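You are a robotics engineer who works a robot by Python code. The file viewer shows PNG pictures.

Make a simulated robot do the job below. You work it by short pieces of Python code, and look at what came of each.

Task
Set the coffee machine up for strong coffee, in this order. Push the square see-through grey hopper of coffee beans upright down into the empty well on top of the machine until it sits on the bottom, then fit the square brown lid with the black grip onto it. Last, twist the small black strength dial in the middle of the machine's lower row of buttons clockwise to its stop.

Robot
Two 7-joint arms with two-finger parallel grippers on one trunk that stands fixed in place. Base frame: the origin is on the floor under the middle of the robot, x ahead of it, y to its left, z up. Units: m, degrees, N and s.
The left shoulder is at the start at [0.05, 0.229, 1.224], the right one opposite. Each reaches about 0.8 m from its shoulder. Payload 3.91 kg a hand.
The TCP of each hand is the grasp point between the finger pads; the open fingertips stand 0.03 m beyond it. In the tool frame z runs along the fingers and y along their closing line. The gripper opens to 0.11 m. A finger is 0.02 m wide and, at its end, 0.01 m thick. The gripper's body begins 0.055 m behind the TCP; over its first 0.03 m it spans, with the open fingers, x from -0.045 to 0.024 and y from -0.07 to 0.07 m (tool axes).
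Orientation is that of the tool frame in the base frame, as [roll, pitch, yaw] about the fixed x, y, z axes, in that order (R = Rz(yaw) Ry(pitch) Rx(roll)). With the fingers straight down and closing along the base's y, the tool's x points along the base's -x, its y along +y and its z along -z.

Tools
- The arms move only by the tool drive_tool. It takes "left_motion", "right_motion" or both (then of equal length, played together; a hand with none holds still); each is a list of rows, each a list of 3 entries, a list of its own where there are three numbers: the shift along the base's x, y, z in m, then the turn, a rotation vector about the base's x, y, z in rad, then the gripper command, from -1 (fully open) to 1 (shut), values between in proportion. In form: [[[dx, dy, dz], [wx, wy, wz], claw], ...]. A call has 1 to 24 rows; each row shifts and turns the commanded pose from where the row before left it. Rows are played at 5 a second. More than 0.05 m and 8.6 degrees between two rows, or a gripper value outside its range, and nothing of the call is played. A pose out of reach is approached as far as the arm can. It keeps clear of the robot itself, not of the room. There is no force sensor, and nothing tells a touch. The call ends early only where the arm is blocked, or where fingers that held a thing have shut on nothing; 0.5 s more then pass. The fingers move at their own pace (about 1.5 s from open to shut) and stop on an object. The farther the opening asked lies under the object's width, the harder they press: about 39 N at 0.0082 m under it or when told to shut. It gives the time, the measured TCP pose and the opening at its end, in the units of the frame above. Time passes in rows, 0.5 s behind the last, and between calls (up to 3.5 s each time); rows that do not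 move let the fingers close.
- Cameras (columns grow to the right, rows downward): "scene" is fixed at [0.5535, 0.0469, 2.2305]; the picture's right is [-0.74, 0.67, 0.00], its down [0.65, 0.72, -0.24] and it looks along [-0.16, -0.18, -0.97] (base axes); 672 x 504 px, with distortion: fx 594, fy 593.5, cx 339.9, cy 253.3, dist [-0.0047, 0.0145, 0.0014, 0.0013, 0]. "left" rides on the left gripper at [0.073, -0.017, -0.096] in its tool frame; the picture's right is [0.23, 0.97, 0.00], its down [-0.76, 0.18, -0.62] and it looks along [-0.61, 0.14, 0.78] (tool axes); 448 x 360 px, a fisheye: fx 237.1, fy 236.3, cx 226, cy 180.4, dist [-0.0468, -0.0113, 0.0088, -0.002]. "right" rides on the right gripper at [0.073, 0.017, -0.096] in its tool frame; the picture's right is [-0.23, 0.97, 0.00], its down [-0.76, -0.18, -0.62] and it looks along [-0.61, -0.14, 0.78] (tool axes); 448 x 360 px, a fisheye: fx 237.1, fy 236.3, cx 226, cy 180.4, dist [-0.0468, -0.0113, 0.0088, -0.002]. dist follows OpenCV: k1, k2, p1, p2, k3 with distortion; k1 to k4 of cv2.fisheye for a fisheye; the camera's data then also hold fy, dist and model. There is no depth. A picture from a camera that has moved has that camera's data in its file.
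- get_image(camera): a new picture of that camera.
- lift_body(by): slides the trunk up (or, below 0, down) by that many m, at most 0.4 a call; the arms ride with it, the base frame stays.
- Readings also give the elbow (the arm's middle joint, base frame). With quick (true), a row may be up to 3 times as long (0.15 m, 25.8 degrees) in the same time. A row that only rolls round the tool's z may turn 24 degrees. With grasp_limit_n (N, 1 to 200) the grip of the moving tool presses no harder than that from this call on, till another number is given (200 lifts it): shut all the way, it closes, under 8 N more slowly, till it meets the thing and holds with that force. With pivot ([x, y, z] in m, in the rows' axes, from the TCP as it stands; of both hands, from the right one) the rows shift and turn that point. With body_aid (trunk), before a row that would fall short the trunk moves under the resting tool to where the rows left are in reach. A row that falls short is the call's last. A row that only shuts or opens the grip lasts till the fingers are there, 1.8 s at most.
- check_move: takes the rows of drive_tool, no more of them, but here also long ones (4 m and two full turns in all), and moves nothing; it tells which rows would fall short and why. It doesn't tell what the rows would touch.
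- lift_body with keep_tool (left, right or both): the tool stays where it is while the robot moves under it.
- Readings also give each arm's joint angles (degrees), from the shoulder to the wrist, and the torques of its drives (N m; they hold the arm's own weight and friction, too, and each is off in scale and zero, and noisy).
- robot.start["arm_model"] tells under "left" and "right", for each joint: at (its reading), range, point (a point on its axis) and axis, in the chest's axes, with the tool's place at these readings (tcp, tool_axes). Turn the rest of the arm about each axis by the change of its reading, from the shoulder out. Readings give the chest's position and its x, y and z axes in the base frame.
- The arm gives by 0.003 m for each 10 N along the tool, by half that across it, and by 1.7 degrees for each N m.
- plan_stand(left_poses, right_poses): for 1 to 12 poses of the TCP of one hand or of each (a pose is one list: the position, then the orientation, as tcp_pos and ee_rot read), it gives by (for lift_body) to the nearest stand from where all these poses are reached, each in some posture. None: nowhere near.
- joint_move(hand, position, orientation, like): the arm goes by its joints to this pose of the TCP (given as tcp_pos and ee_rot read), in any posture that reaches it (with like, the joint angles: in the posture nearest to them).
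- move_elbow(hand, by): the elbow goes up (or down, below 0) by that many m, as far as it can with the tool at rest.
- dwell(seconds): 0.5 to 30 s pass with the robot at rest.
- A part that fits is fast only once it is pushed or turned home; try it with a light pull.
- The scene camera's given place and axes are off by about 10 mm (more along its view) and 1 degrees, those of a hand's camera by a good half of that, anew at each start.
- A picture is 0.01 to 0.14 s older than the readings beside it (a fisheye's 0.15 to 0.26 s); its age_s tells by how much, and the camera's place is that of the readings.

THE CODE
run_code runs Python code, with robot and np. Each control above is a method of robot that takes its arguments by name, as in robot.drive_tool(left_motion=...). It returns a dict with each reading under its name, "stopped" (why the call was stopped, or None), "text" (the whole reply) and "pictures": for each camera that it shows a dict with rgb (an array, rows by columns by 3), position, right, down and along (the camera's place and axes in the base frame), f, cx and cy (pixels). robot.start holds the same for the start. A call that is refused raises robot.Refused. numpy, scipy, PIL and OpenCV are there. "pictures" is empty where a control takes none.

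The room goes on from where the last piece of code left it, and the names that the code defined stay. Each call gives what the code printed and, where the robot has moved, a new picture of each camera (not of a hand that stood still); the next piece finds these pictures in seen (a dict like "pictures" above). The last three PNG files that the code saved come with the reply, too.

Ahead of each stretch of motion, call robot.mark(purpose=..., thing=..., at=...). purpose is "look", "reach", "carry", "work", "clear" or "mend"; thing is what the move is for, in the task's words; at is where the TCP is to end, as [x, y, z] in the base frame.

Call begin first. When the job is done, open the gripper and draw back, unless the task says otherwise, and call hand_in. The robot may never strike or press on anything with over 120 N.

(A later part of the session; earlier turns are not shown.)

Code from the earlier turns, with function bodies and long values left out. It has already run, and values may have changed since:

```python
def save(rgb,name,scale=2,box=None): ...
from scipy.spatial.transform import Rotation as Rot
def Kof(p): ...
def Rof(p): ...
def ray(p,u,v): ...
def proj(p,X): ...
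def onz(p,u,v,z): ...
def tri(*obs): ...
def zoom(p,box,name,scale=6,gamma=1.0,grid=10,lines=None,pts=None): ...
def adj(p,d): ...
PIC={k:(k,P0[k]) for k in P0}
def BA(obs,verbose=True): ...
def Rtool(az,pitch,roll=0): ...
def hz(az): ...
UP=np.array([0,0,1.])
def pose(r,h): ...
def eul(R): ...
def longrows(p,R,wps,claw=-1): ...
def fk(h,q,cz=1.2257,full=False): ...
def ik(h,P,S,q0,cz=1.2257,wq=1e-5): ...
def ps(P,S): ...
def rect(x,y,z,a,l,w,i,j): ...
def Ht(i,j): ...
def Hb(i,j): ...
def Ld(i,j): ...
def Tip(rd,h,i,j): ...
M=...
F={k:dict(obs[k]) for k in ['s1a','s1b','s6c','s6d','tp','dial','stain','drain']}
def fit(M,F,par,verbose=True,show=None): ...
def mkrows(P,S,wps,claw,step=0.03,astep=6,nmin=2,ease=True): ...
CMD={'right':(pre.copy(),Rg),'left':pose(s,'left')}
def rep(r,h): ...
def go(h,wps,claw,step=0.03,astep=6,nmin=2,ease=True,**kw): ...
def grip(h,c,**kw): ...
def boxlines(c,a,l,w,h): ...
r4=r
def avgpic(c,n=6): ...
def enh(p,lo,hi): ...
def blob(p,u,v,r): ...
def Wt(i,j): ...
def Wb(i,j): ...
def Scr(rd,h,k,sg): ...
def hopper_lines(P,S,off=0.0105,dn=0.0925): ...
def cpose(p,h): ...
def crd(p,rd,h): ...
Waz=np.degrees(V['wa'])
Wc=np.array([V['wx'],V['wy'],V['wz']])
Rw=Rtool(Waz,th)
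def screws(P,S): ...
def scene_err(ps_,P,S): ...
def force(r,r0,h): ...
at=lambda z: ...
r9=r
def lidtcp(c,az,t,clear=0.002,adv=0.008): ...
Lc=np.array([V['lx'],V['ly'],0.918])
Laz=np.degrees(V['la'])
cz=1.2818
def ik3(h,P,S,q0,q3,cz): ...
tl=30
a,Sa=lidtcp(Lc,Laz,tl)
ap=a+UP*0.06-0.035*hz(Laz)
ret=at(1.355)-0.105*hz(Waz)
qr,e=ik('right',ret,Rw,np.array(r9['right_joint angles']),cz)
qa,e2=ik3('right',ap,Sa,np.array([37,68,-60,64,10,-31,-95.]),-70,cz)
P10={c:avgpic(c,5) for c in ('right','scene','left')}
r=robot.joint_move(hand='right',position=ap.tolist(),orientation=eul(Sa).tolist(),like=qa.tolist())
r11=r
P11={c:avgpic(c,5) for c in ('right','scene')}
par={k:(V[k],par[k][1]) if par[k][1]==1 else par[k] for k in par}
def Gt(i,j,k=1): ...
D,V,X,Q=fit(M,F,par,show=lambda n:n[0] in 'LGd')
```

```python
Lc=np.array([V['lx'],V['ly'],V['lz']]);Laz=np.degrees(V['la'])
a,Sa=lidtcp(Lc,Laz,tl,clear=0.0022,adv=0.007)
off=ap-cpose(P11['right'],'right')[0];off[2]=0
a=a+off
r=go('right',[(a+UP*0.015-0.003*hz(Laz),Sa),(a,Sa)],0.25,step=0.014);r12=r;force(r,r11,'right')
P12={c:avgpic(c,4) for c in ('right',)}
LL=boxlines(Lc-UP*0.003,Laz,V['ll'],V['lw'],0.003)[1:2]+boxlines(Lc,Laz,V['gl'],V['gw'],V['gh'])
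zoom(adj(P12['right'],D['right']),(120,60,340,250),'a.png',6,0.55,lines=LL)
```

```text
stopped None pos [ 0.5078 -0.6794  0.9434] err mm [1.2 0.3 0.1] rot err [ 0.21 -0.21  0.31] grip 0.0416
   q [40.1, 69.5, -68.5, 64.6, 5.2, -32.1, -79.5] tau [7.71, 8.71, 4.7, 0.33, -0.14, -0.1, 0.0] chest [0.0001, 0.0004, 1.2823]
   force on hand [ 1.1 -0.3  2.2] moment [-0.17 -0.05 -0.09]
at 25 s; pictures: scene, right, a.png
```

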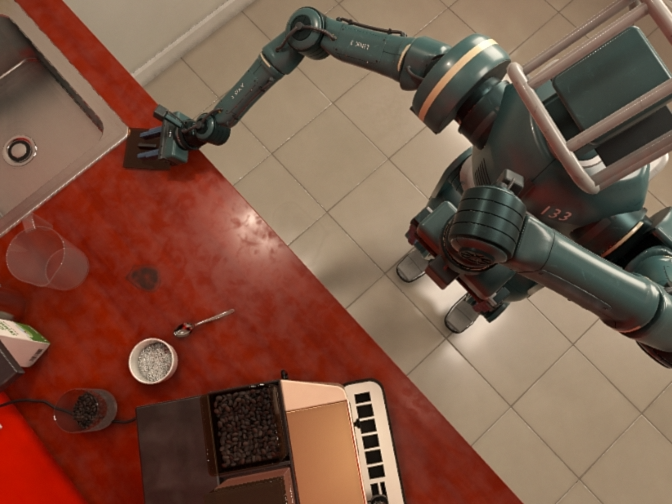

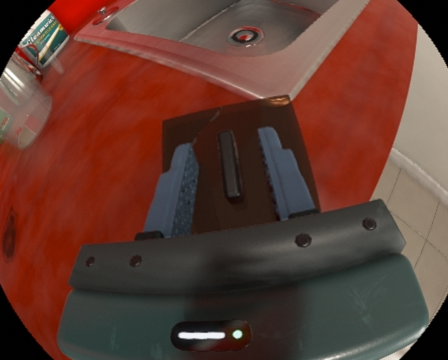

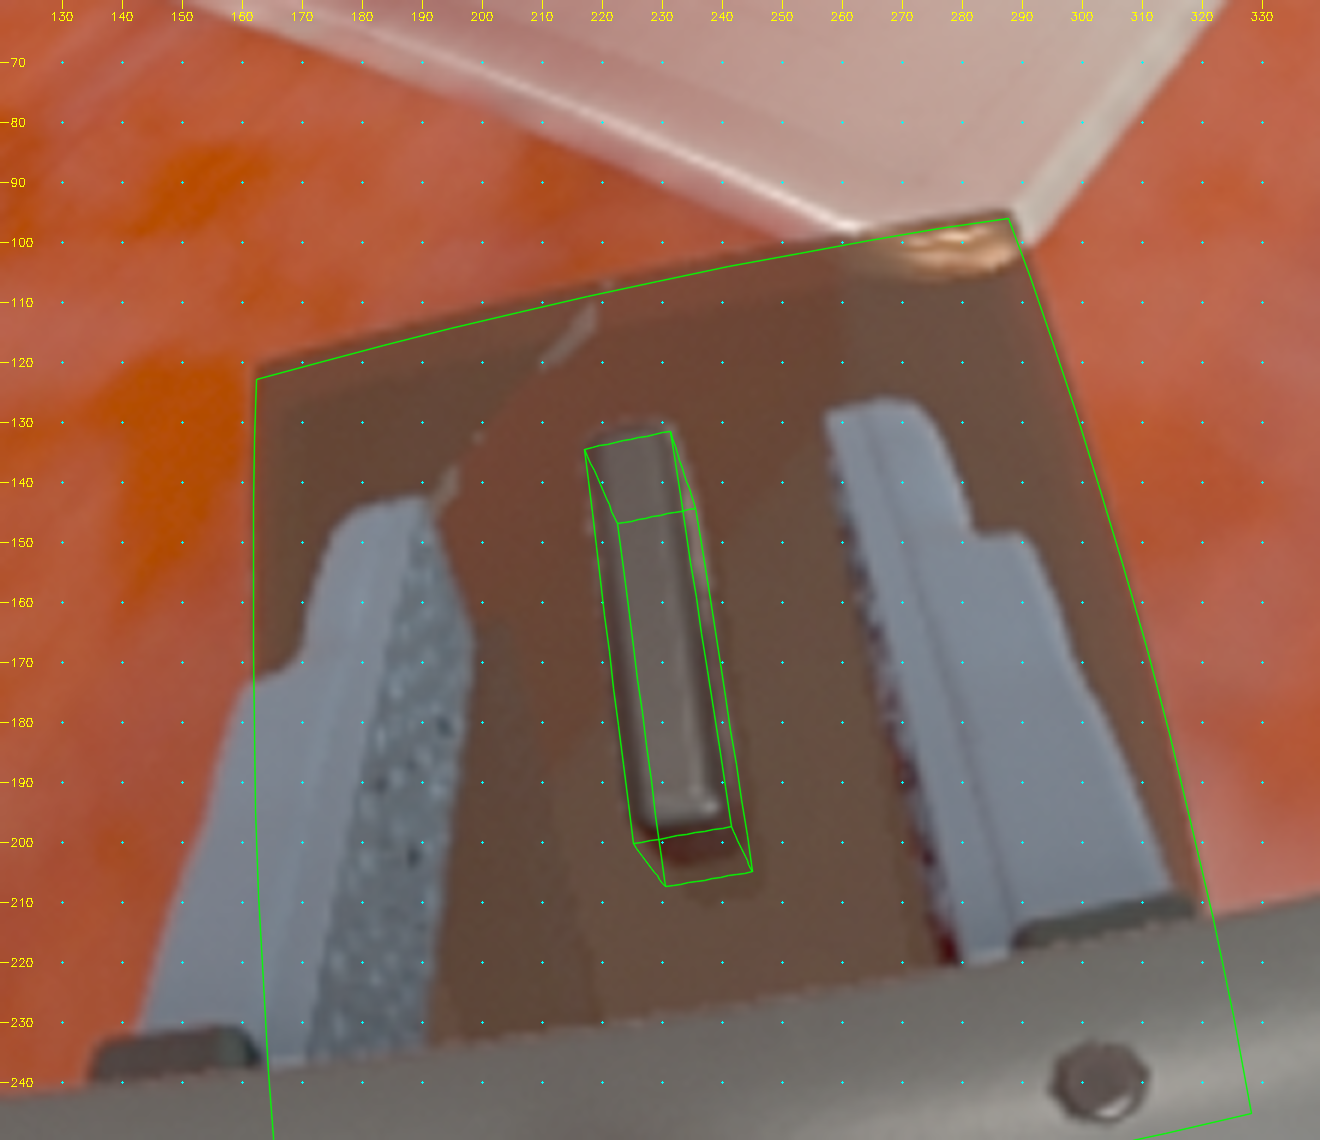

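```python
r=grip('right',1);r13=r;P13={'right':avgpic('right',3)}
assert 0.004<r['right_grip_width']<0.014
b,Sb=lidtcp([Wc[0],Wc[1],1.368],Waz,tl,clear=0.0022,adv=0.007)
robot.mark(purpose='carry',thing='brown lid with the black grip',at=b.tolist())
lift=a+UP*0.075-0.015*hz(Laz)
r=go('right',[(a+UP*0.025,Sa),(lift,Sa)],1,step=0.025);r14=r
P14={'right':avgpic('right',4)}
bp=b+UP*0.025-0.135*hz(Waz)
qa=np.array(r['right_joint angles']);qb,e=ik3('right',bp,Sb,np.array(r4['right_joint angles']),-65,cz);print(qb,e)
def lidpts(P,S):
    return np.array([P+(S*Sa.inv()).apply(rect(*Lc,V['la'],V['ll'],V['lw'],i,j)-a) for i,j in [(1,1),(1,-1),(-1,-1),(-1,1),(1,1)]])
for u in np.linspace(0,1,11):
    P,S,pts,_=fk('right',qa+(qb-qa)*u,cz,True);L=lidpts(P,S);print(P,round(((L-Wc)@hz(Waz)).max(),3),L[:,2].min().round(3),L[:,0].max().round(3))
zoom(P13['right'],(120,60,340,250),'a.png',6,0.55);zoom(P14['right'],(120,60,340,250),'b.png',6,0.55)
```

```text
stopped None pos [ 0.5078 -0.6792  0.9434] err mm [1.2 0.5 0.1] rot err [ 0.   -0.28  0.24] grip 0.0087
   q [40.0, 69.5, -68.5, 64.7, 4.7, -32.3, -79.2] tau [7.17, 8.83, 4.88, 0.47, -0.14, -0.01, 0.07] chest [0.0003, 0.0002, 1.2823]
stopped None pos [ 0.4973 -0.6716  1.0183] err mm [ 1.4 -2.5  0. ] rot err [ 0.07 -0.21  0.14] grip 0.0087
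   q [44.0, 80.0, -67.6, 79.8, 15.1, -38.9, -87.8] tau [7.34, 9.83, 6.57, -0.02, -0.52, 0.04, 0.03] chest [0.0006, -0.0001, 1.2823]
[103.0626  35.5702 -65.      64.0348 -68.5311  69.2934 -24.9446] 1.4759672461205525e-08
[ 0.4956 -0.6696  1.0161] -0.596 0.99 0.581
[ 0.5681 -0.6173  1.0601] -0.517 1.02 0.657
[ 0.6246 -0.556   1.1128] -0.423 1.063 0.71
[ 0.6634 -0.4892  1.169 ] -0.336 1.113 0.738
[ 0.6849 -0.4207  1.2237] -0.261 1.166 0.767
[ 0.6912 -0.3543  1.2732] -0.2 1.216 0.779
[ 0.6859 -0.2934  1.3151] -0.152 1.26 0.775
[ 0.6729 -0.2409  1.3488] -0.117 1.299 0.759
[ 0.6556 -0.1988  1.3756] -0.095 1.332 0.739
[ 0.6369 -0.1679  1.3979] -0.083 1.362 0.717
[ 0.6181 -0.1481  1.4189] -0.08 1.393 0.697
at 28 s; pictures: scene, right, a.png, b.png
```

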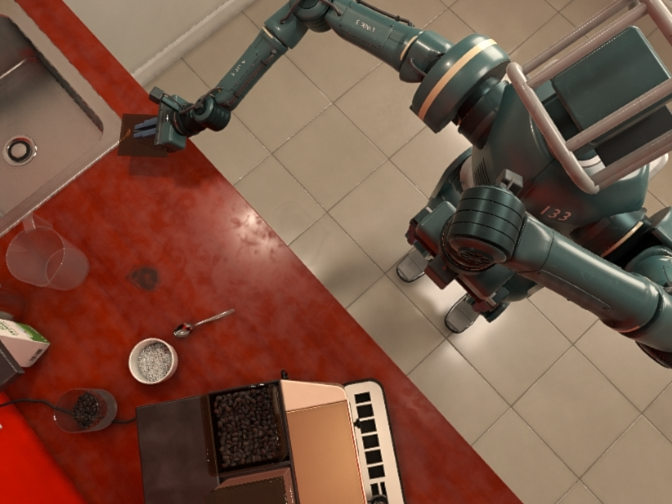

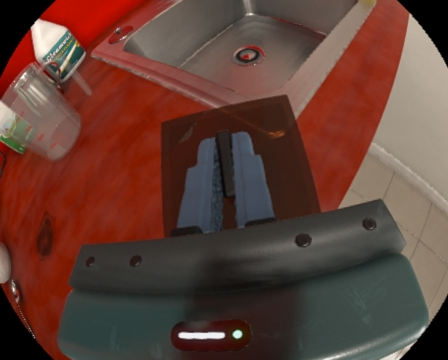

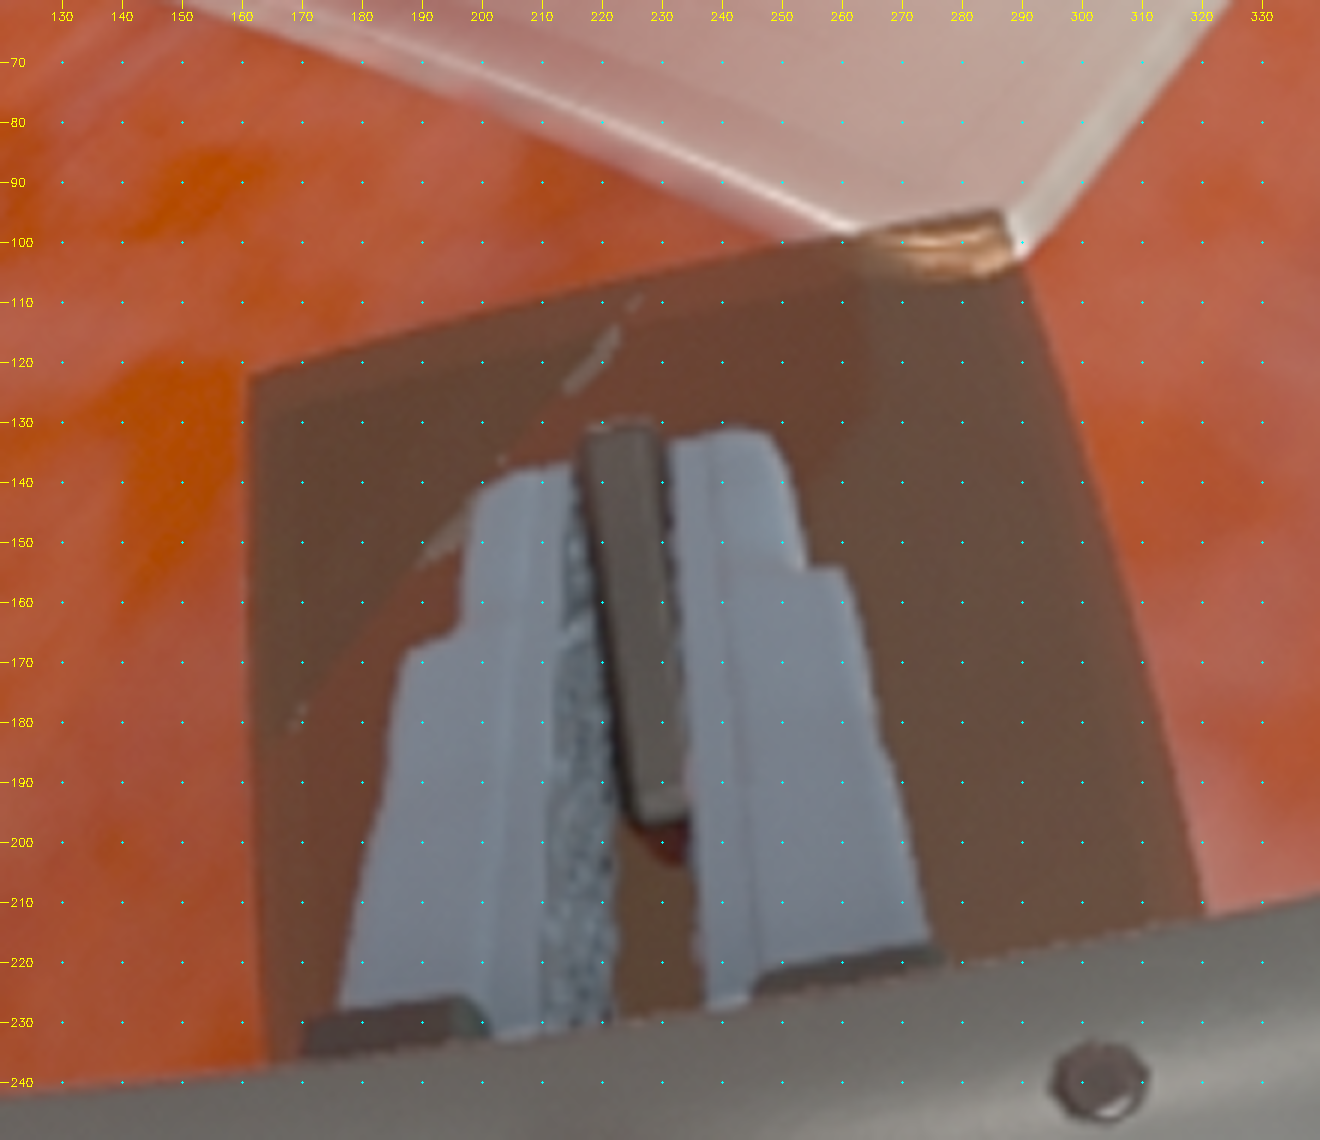

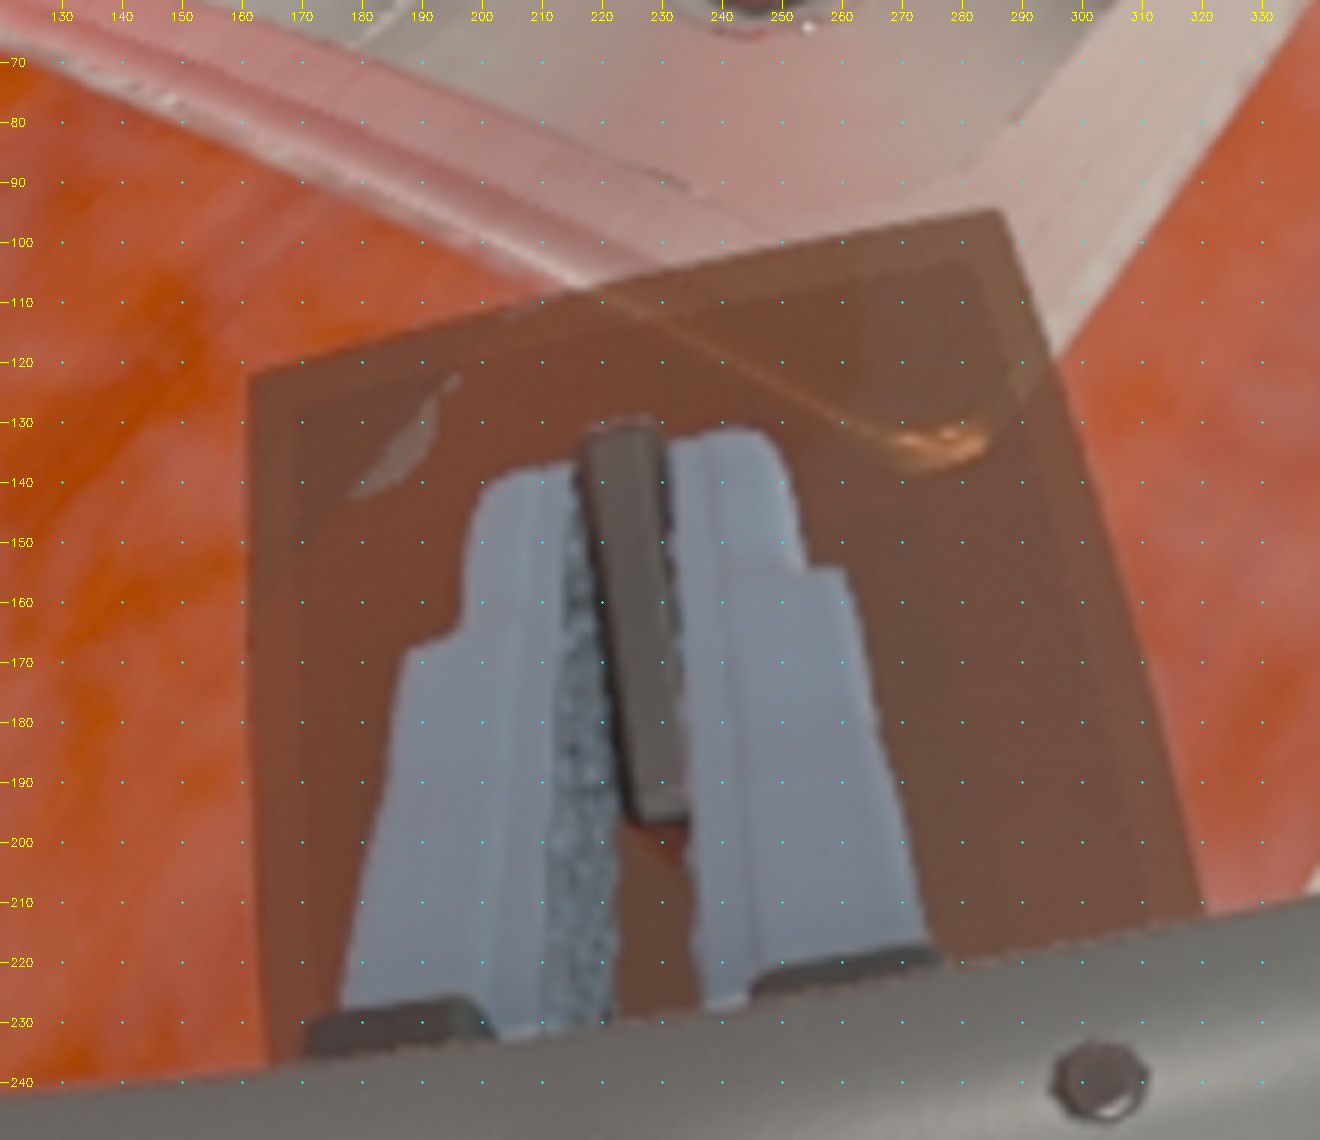

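```python
bp=b+UP*0.025-0.15*hz(Waz)
qb,e=ik3('right',bp,Sb,qb,-65,cz)
r=robot.joint_move(hand='right',position=bp.tolist(),orientation=eul(Sb).tolist(),like=qb.tolist());CMD['right']=(bp,Sb);rep(r,'right');r15=r
P15={c:avgpic(c,5) for c in ('right','scene','left')}
P,S=cpose(P15['right'],'right');print(P,bp)
print(scene_err(P15['scene'],bp,Sb)[0]*1000)
zoom(P15['scene'],(160,255,290,385),'a.png',10,0.6,grid=5)
HB=boxlines([Wc[0],Wc[1],1.2493],Waz,0.109,0.1,0.115)
zoom(adj(P15['right'],D['right']),(130,10,330,200),'b.png',7,0.5,lines=HB[1:2])
zoom(P15['right'],(130,10,330,200),'c.png',7,0.5)
```

```text
Traceback (most recent call last):
  File "code34", line 4, in <module>
    r=robot.joint_move(hand='right',position=bp.tolist(),orientation=eul(Sb).tolist(),like=qb.tolist());CMD['right']=(bp,Sb);rep(r,'right');r15=r
Refused: it found no way there; nothing moved
at 28 s; pictures: scene
```

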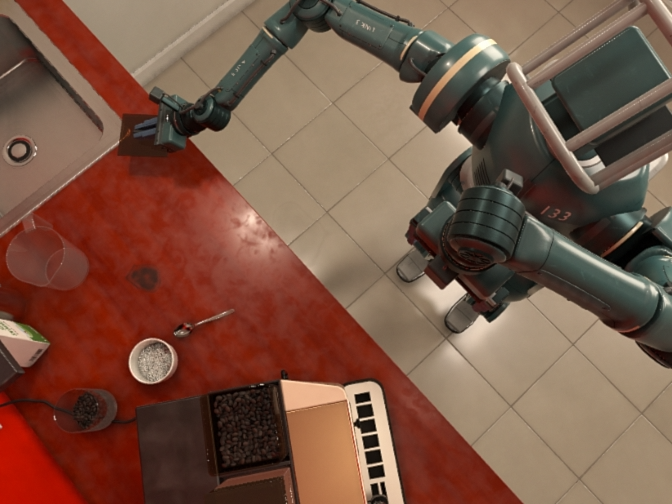

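```python
tail=[(b+UP*0.012,Sb),(b-UP*0.01,Sb)]
print('straight',robot.check_move(right_motion=longrows(*CMD['right'],[(bp,Sb)]+tail,1))['text'])
def jpath(qa,qb,n,start,end,h='right'):
    wt=np.ones(n);wt[0]=wt[-1]=0.35;wt[1]=wt[-2]=0.75;us=np.cumsum(wt)/wt.sum()
    A=fk(h,qa,cz);B=fk(h,qb,cz);out=[]
    for u in us:
        P,S=fk(h,qa+(qb-qa)*u,cz)
        P=P+(1-u)*(start[0]-A[0])+u*(end[0]-B[0])
        S=Rot.from_rotvec((1-u)*(start[1]*A[1].inv()).as_rotvec()+u*(end[1]*B[1].inv()).as_rotvec())*S
        out.append((P,S))
    return out
wp=jpath(qa,qb,20,CMD['right'],(bp,Sb));rows=longrows(*CMD['right'],wp,1)
print(max(np.linalg.norm(x[0]) for x in rows),max(np.degrees(np.linalg.norm(x[1])) for x in rows))
print('joint-like',robot.check_move(right_motion=longrows(*CMD['right'],wp+tail,1))['text'])
print([round(float(np.degrees(np.arccos((S*Sa.inv()).apply(UP)[2].clip(-1,1))))) for P,S in wp])
```

```text
straight right hand would fall short: row 1, 2, 3 (row 1: joint 7 at its end (1 is at the shoulder); short by 0.201 m and 32.0 degrees; another posture of the arm reaches the last pose; with body_aid the robot looks for a place from which the rows are in reach)
0.05439437959099027 9.335792242281995
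joint-like every row is in reach
[3, 8, 14, 20, 25, 29, 33, 35, 36, 36, 35, 33, 30, 27, 22, 17, 12, 6, 2, 0]
at 28 s; pictures: scene
```

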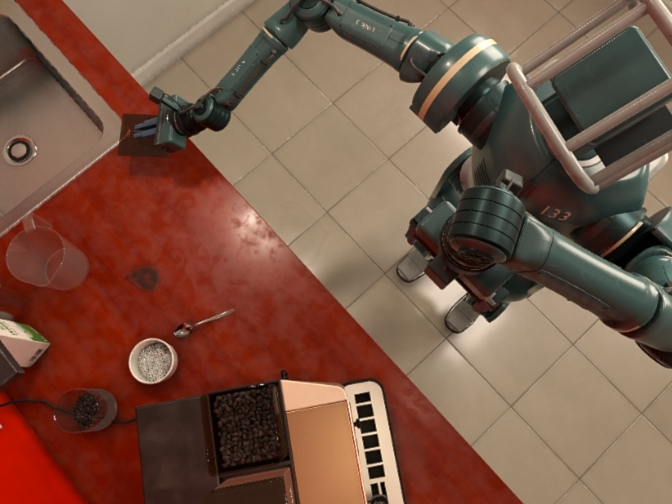

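```python
wp=jpath(qa,qb,23,CMD['right'],(bp,Sb));rows=longrows(*CMD['right'],wp,1)
t_=robot.check_move(right_motion=longrows(*CMD['right'],wp+tail[:1],1))['text'];print(t_);assert t_.startswith('every')
r=robot.drive_tool(right_motion=rows);CMD['right']=(bp,Sb);rep(r,'right');r15=r
P15={c:avgpic(c,5) for c in ('right','scene','left')}
P,S=cpose(P15['right'],'right');print(P,bp)
print(scene_err(P15['scene'],bp,Sb)[0]*1000)
zoom(P15['scene'],(160,255,290,385),'a.png',10,0.6,grid=5)
HB=boxlines([Wc[0],Wc[1],1.2493],Waz,0.109,0.1,0.115)
zoom(adj(P15['right'],D['right']),(130,10,330,200),'b.png',7,0.5,lines=HB[1:2])
zoom(P15['right'],(130,10,330,200),'c.png',7,0.5)
```

```text
every row is in reach
stopped None pos [ 0.611 -0.163  1.42 ] err mm [ 0.9 -2.2  1.1] rot err [-0.2   0.06  0.08] grip 0.0087
   q [129.7, 38.1, -115.5, 66.2, -26.1, 53.9, -41.8] tau [13.14, -2.18, 6.34, -2.39, 0.56, -0.77, -0.04] chest [0.0005, -0.0002, 1.282]
[ 0.6114 -0.163   1.42  ] [ 0.6101 -0.1608  1.4189]
[[ 2.0114 -1.3805  0.    ]
 [ 1.7976 -1.2855  0.    ]
 [ 1.517  -1.7577  0.    ]
 [ 1.6957 -1.3064  0.    ]]
at 33 s; pictures: scene, right, a.png, b.png, c.png
```

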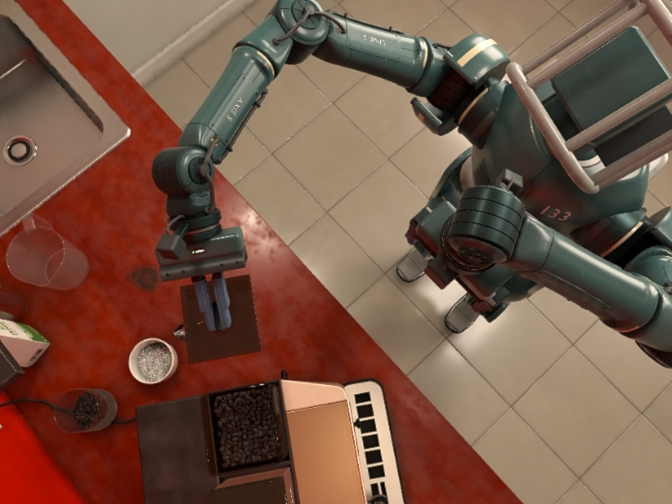

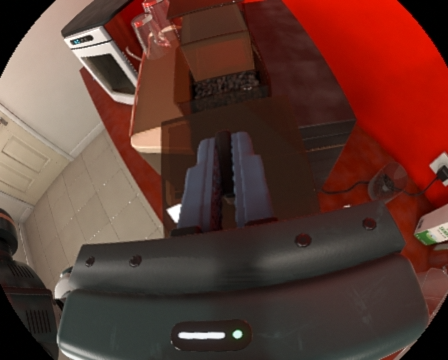

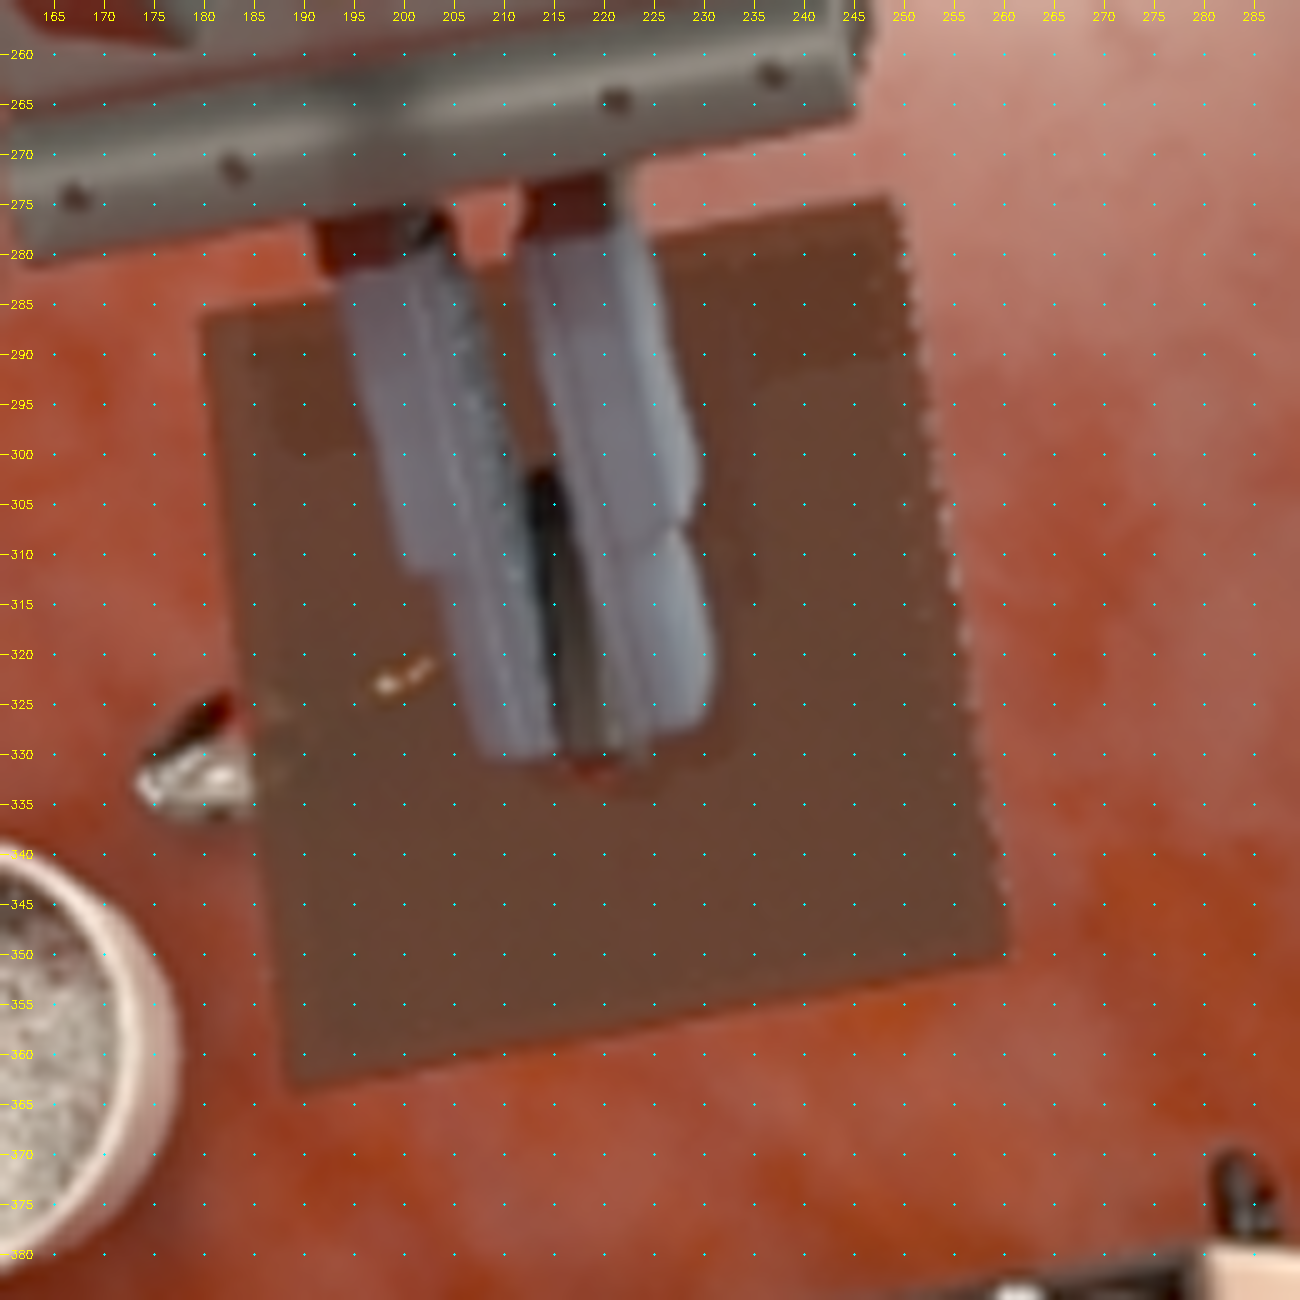

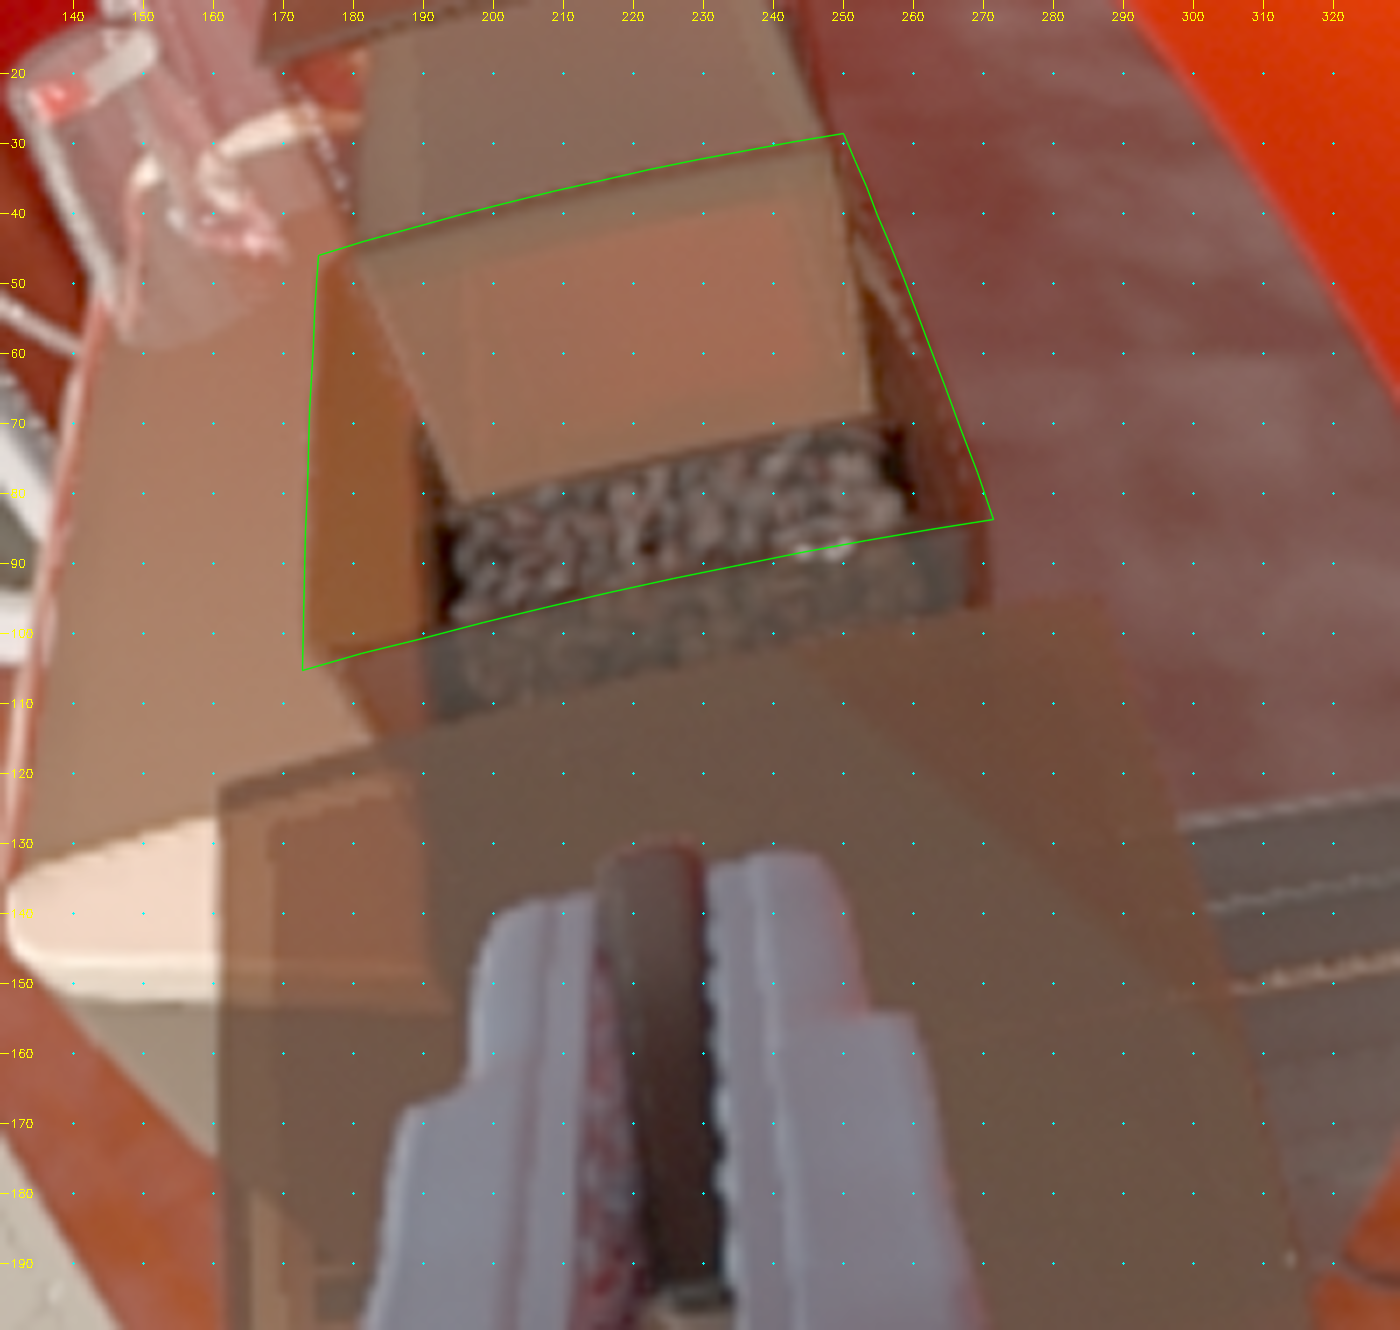

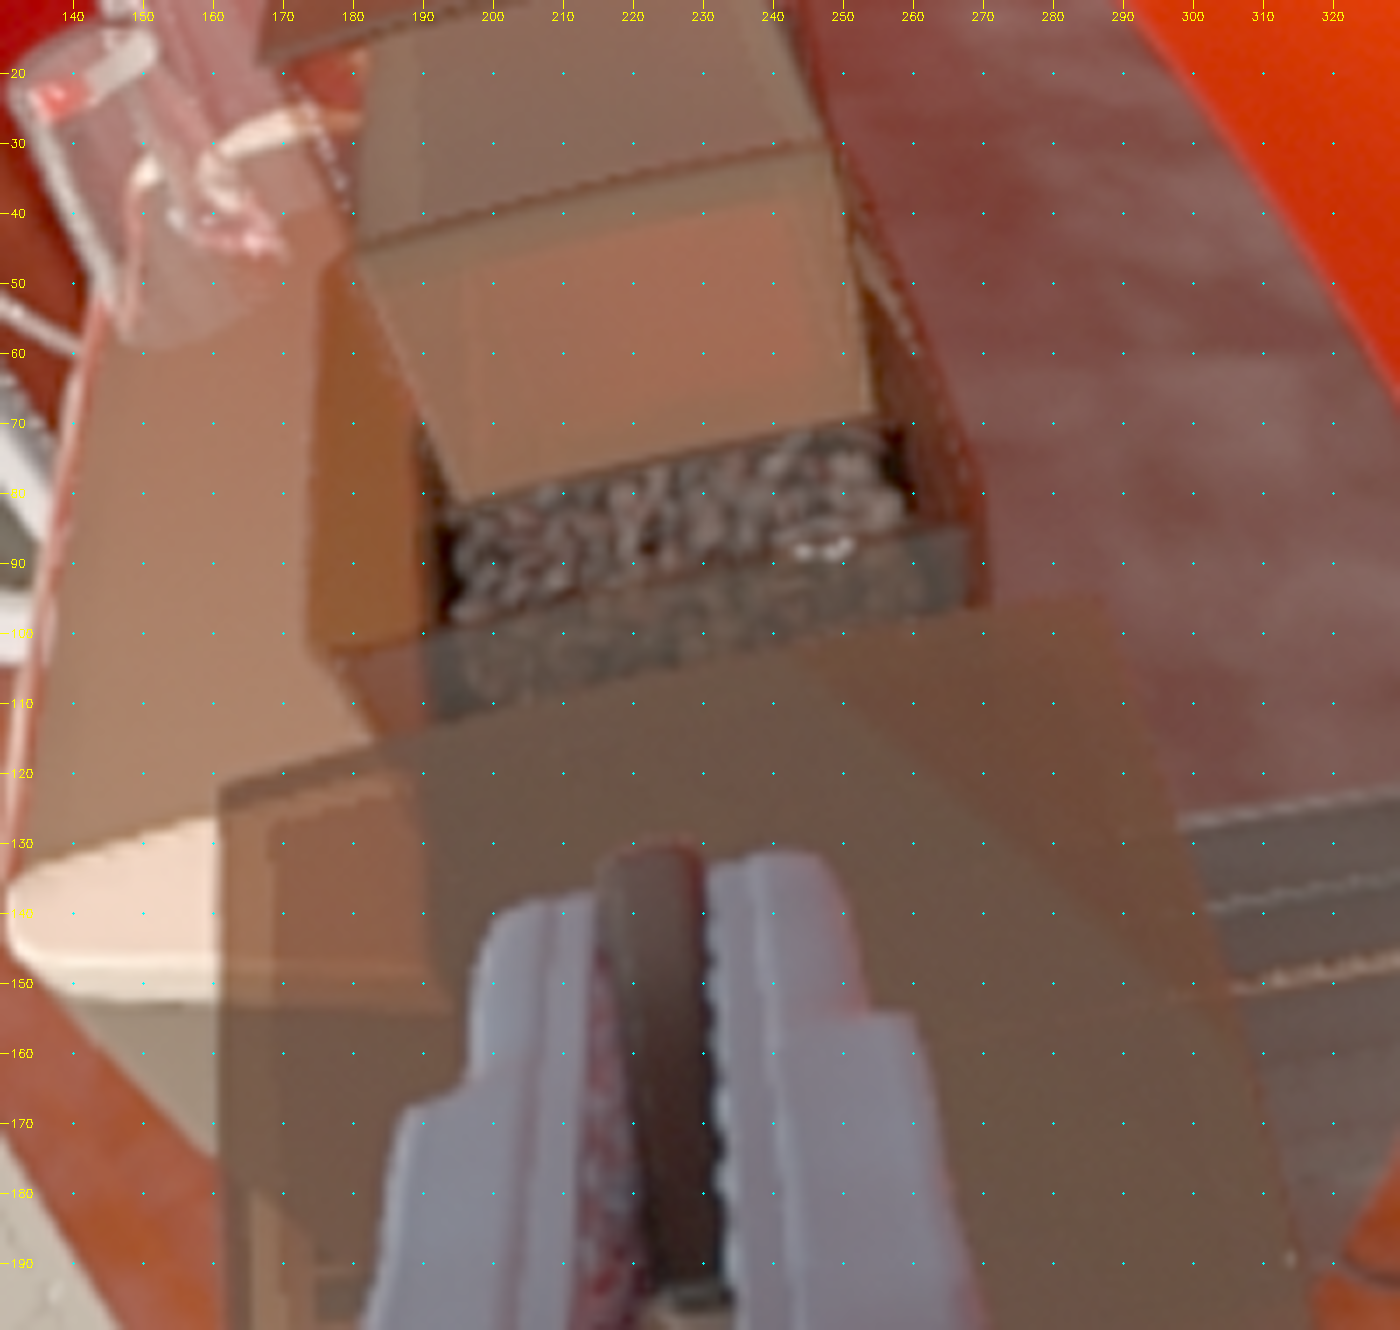

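```python
Qs=adj(P15['scene'],D['scene']);Qr=adj(P15['right'],D['right'])
ex,ey=hz(Waz),hz(Waz+90)
loc=lambda X_:np.round(np.array([(np.array(X_)-Wc)@ex,(np.array(X_)-Wc)@ey]).T*1000,1)
zl=1.394
Ls=np.array([onz(Qs,*uv,zl) for uv in [(179.3,286),(249,273.8),(260.3,350.5),(188.3,364)]]);print('lid scene',loc(Ls),loc(Ls.mean(0)))
Lr=np.array([onz(Qr,*uv,zl) for uv in [(161,122.3),(286.3,94),(164,236),(321,212)]]);print('lid hand',loc(Lr))
print(tri((Qs,260.3,350.5),(Qr,161,122.3)),tri((Qs,188.3,364),(Qr,286.3,94)))
zh=1.3645
print('hopper scene',loc([onz(Qs,*uv,zh) for uv in [(199.3,400),(208,470),(213,476),(275,464.8),(203,394),(262,383),(276,432),(277,438),(207,449),(207,453.3)]]))
print('hopper hand',loc([onz(Qr,*uv,zh) for uv in [(175,52),(173.4,100),(252.5,37),(269.5,78),(183,44),(243,30),(180,103),(265,85.5)]]))
Q10=adj(P10['right'],D['right'])
print('hopper hand10',loc([onz(Q10,*uv,zh) for uv in [(160,62),(150,103),(258,31),(283,74),(176,44),(246,27.5),(160,107),(275,82.5)]]))
```

```text
lid scene [[-207.4  -52.2]
 [-207.6   47.5]
 [ -98.    47.8]
 [ -97.1  -52.1]] [-152.5   -2.2]
lid hand [[ -97.    48.5]
 [ -95.5  -53.1]
 [-187.7   47.7]
 [-188.7  -53.1]]
(array([ 0.6047, -0.0793,  1.3951]), [0.0, 0.0]) (array([ 0.69  , -0.1319,  1.3956]), [0.0005, 0.0005])
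hopper scene [[-47.9 -49.7]
 [ 46.2 -49.1]
 [ 55.  -43.3]
 [ 55.4  41.9]
 [-55.1 -43.6]
 [-55.6  40.2]
 [ 13.3  49.7]
 [ 21.3  49.9]
 [ 18.9 -47.1]
 [ 24.5 -47.8]]
hopper hand [[ 39.3  49.4]
 [-47.6  49.3]
 [ 32.6 -48.7]
 [-46.3 -50. ]
 [ 53.2  38.8]
 [ 53.6 -40.6]
 [-54.3  42.1]
 [-55.7 -43.3]]
hopper hand10 [[ 18.1  49.5]
 [-46.5  48.9]
 [ 36.9 -47.7]
 [-47.9 -48.7]
 [ 51.7  36.3]
 [ 52.2 -38.2]
 [-55.3  39.5]
 [-56.6 -40.7]]
at 33 s; pictures: none, as the robot has not moved
```

```python
b1=bp+0.1518*ex+0.0025*ey-UP*0.020
print(robot.check_move(right_motion=longrows(*CMD['right'],[(b1,Sb),(b1-UP*0.025,Sb)],1))['text'])
r=go('right',[(b1-0.035*ex+UP*0.008,Sb),(b1,Sb)],1,step=0.022);r16=r
P16={c:avgpic(c,5) for c in ('right','scene')}
print(cpose(P16['right'],'right')[0]-b1);print(scene_err(P16['scene'],b1,Sb)[0]*1000)
zoom(P16['scene'],(185,365,300,490),'a.png',11,0.5,grid=5)
zoom(P16['right'],(130,60,340,250),'b.png',7,0.45)
```

```text
every row is in reach
stopped None pos [ 0.6909 -0.0311  1.3987] err mm [ 2.1 -0.1 -0.2] rot err [-0.17  0.11  0.17] grip 0.0087
   q [117.1, 9.8, -111.8, 33.7, -23.4, 55.5, -43.9] tau [17.42, 0.47, 4.17, -2.75, 0.48, -0.73, 0.05] chest [0.0006, -0.0001, 1.2822]
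[0.0021 0.0011 0.0003]
[[ 1.573  -0.4647  0.    ]
 [ 1.7372 -0.8433  0.    ]
 [ 1.5912 -1.3437  0.    ]
 [ 1.562  -0.9886  0.    ]]
at 35 s; pictures: scene, right, a.png, b.png
```

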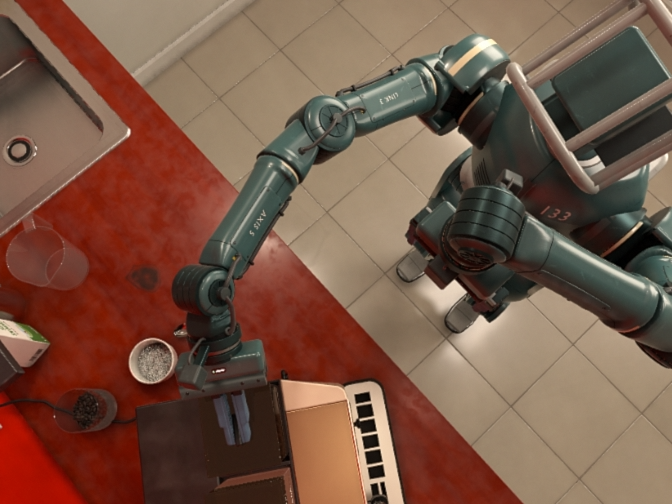

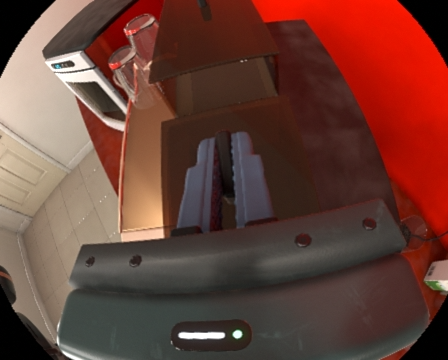

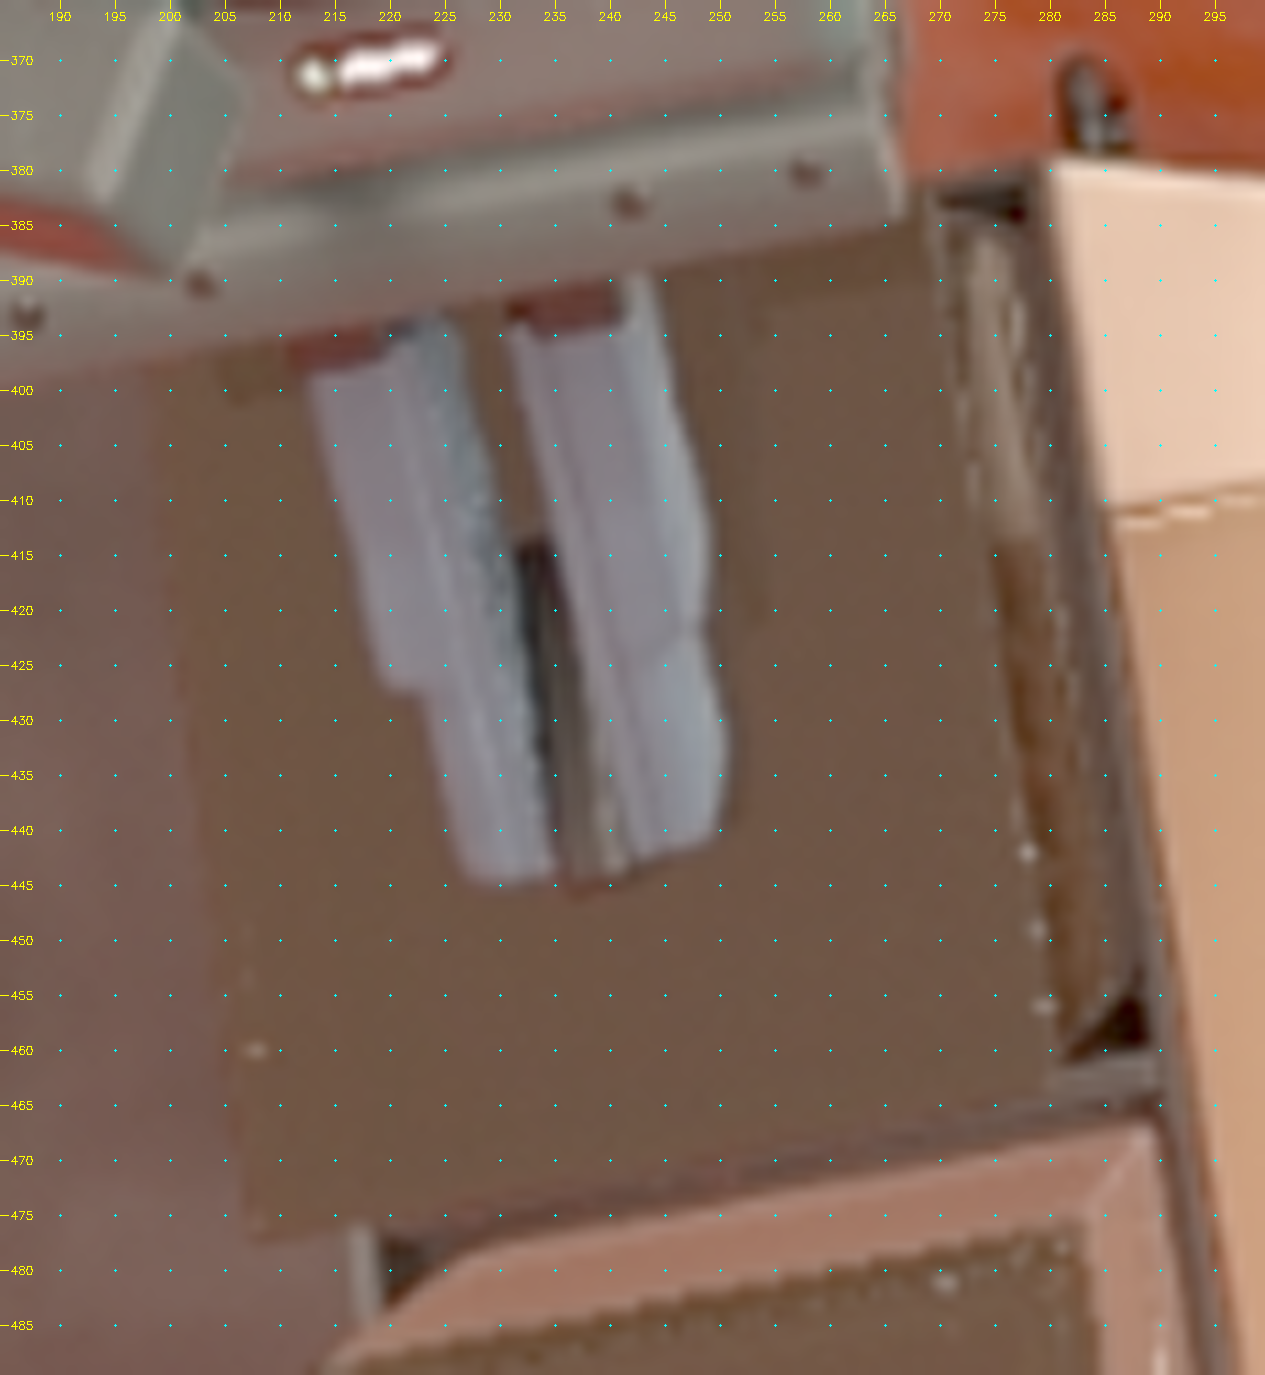

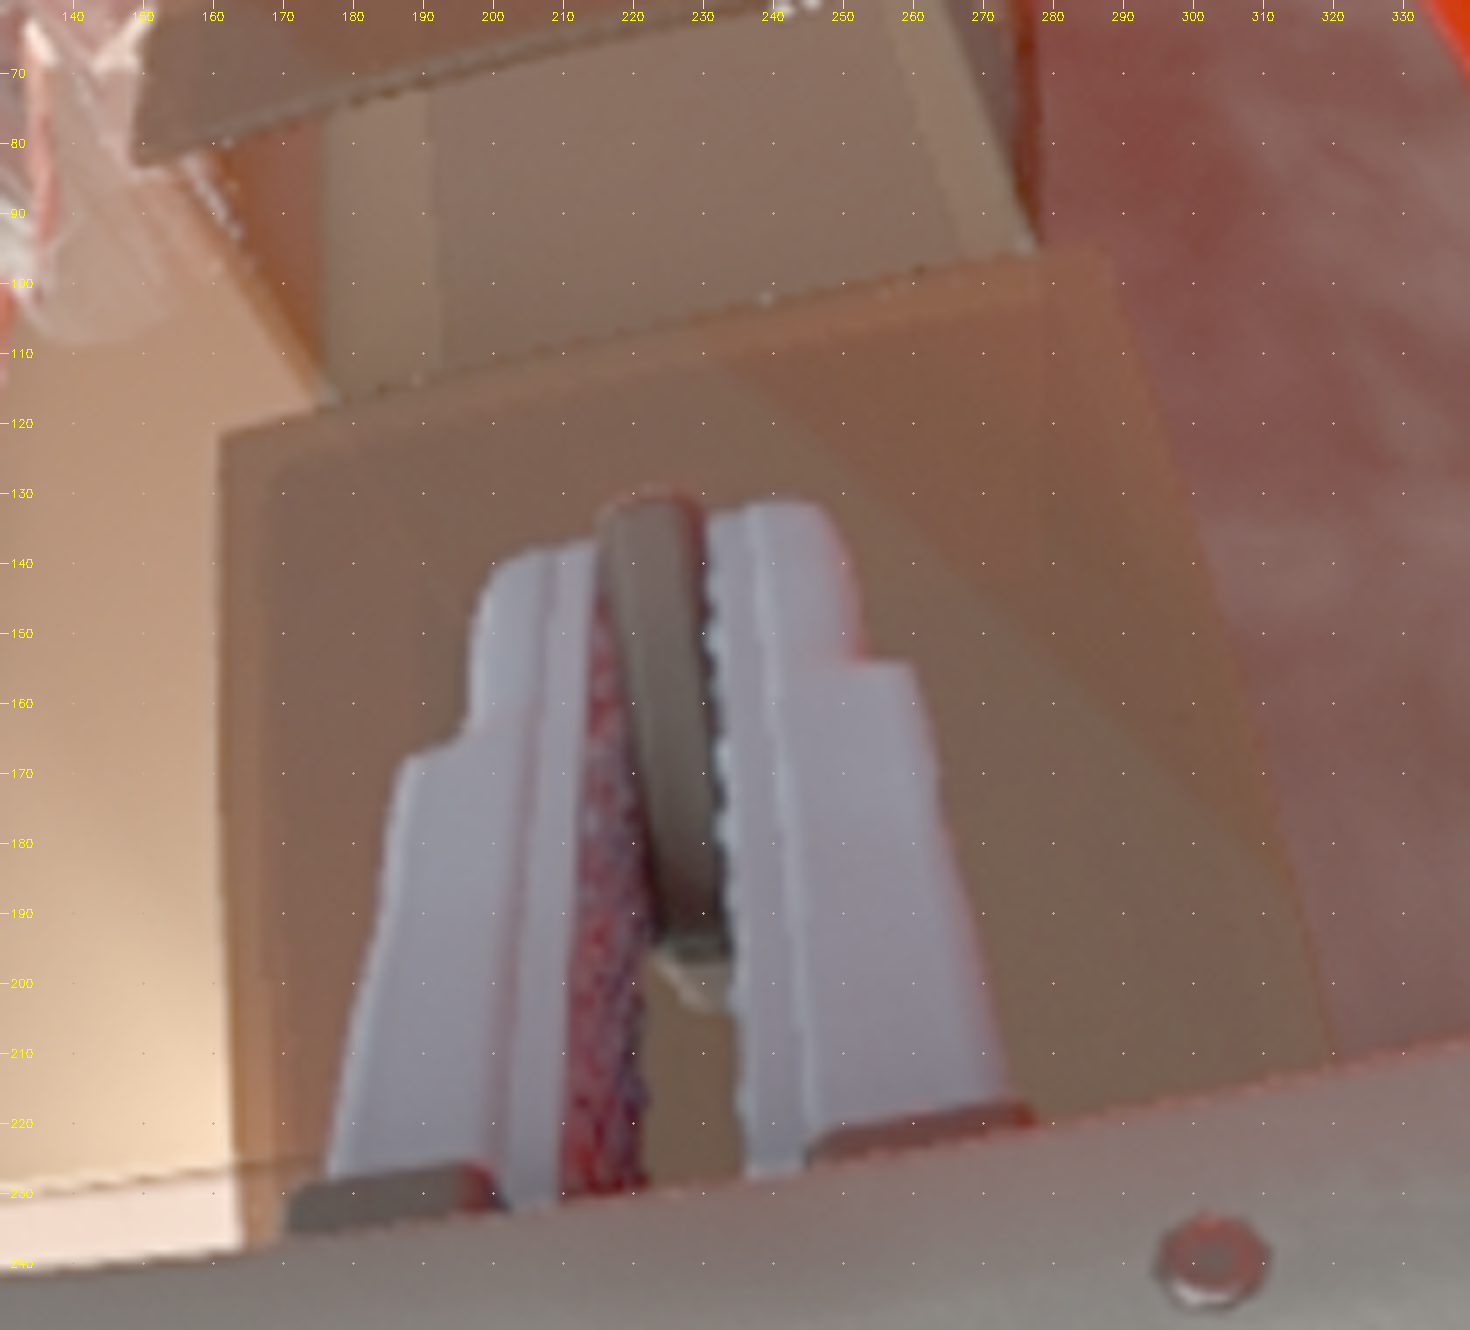

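```python
Qs=adj(P16['scene'],D['scene']);print(loc([onz(Qs,*uv,1.375) for uv in [(197.3,400),(206.7,478),(280,464.5),(269,386)]]))
robot.mark(purpose='work',thing='brown lid with the black grip',at=(b1-UP*0.009).tolist())
r=go('right',[(b1-UP*0.016,Sb)],1,step=0.004,ease=False);r17=r;force(r,r16,'right')
P17={c:avgpic(c,4) for c in ('right','scene')};print(cpose(P17['right'],'right')[0]-b1)
zoom(P17['right'],(130,40,340,250),'b.png',7,0.45)
```

```text
[[-48.  -50. ]
 [ 55.2 -49.6]
 [ 55.4  49.9]
 [-49.4  50.5]]
stopped None pos [ 0.6883 -0.032   1.3935] err mm [-0.5 -1.  10.6] rot err [-0.17  0.11  0.17] grip 0.0087
   q [117.1, 11.2, -112.0, 36.7, -23.9, 53.7, -43.5] tau [7.76, -1.63, 0.73, 0.7, -0.37, 1.15, -0.03] chest [-0.0011, -0.0006, 1.2821]
   force on hand [-1.3 -0.9 14.2] moment [-0.29 -0.15 -0.63]
[-0.0014 -0.0015 -0.0069]
at 36 s; pictures: scene, right, b.png
```

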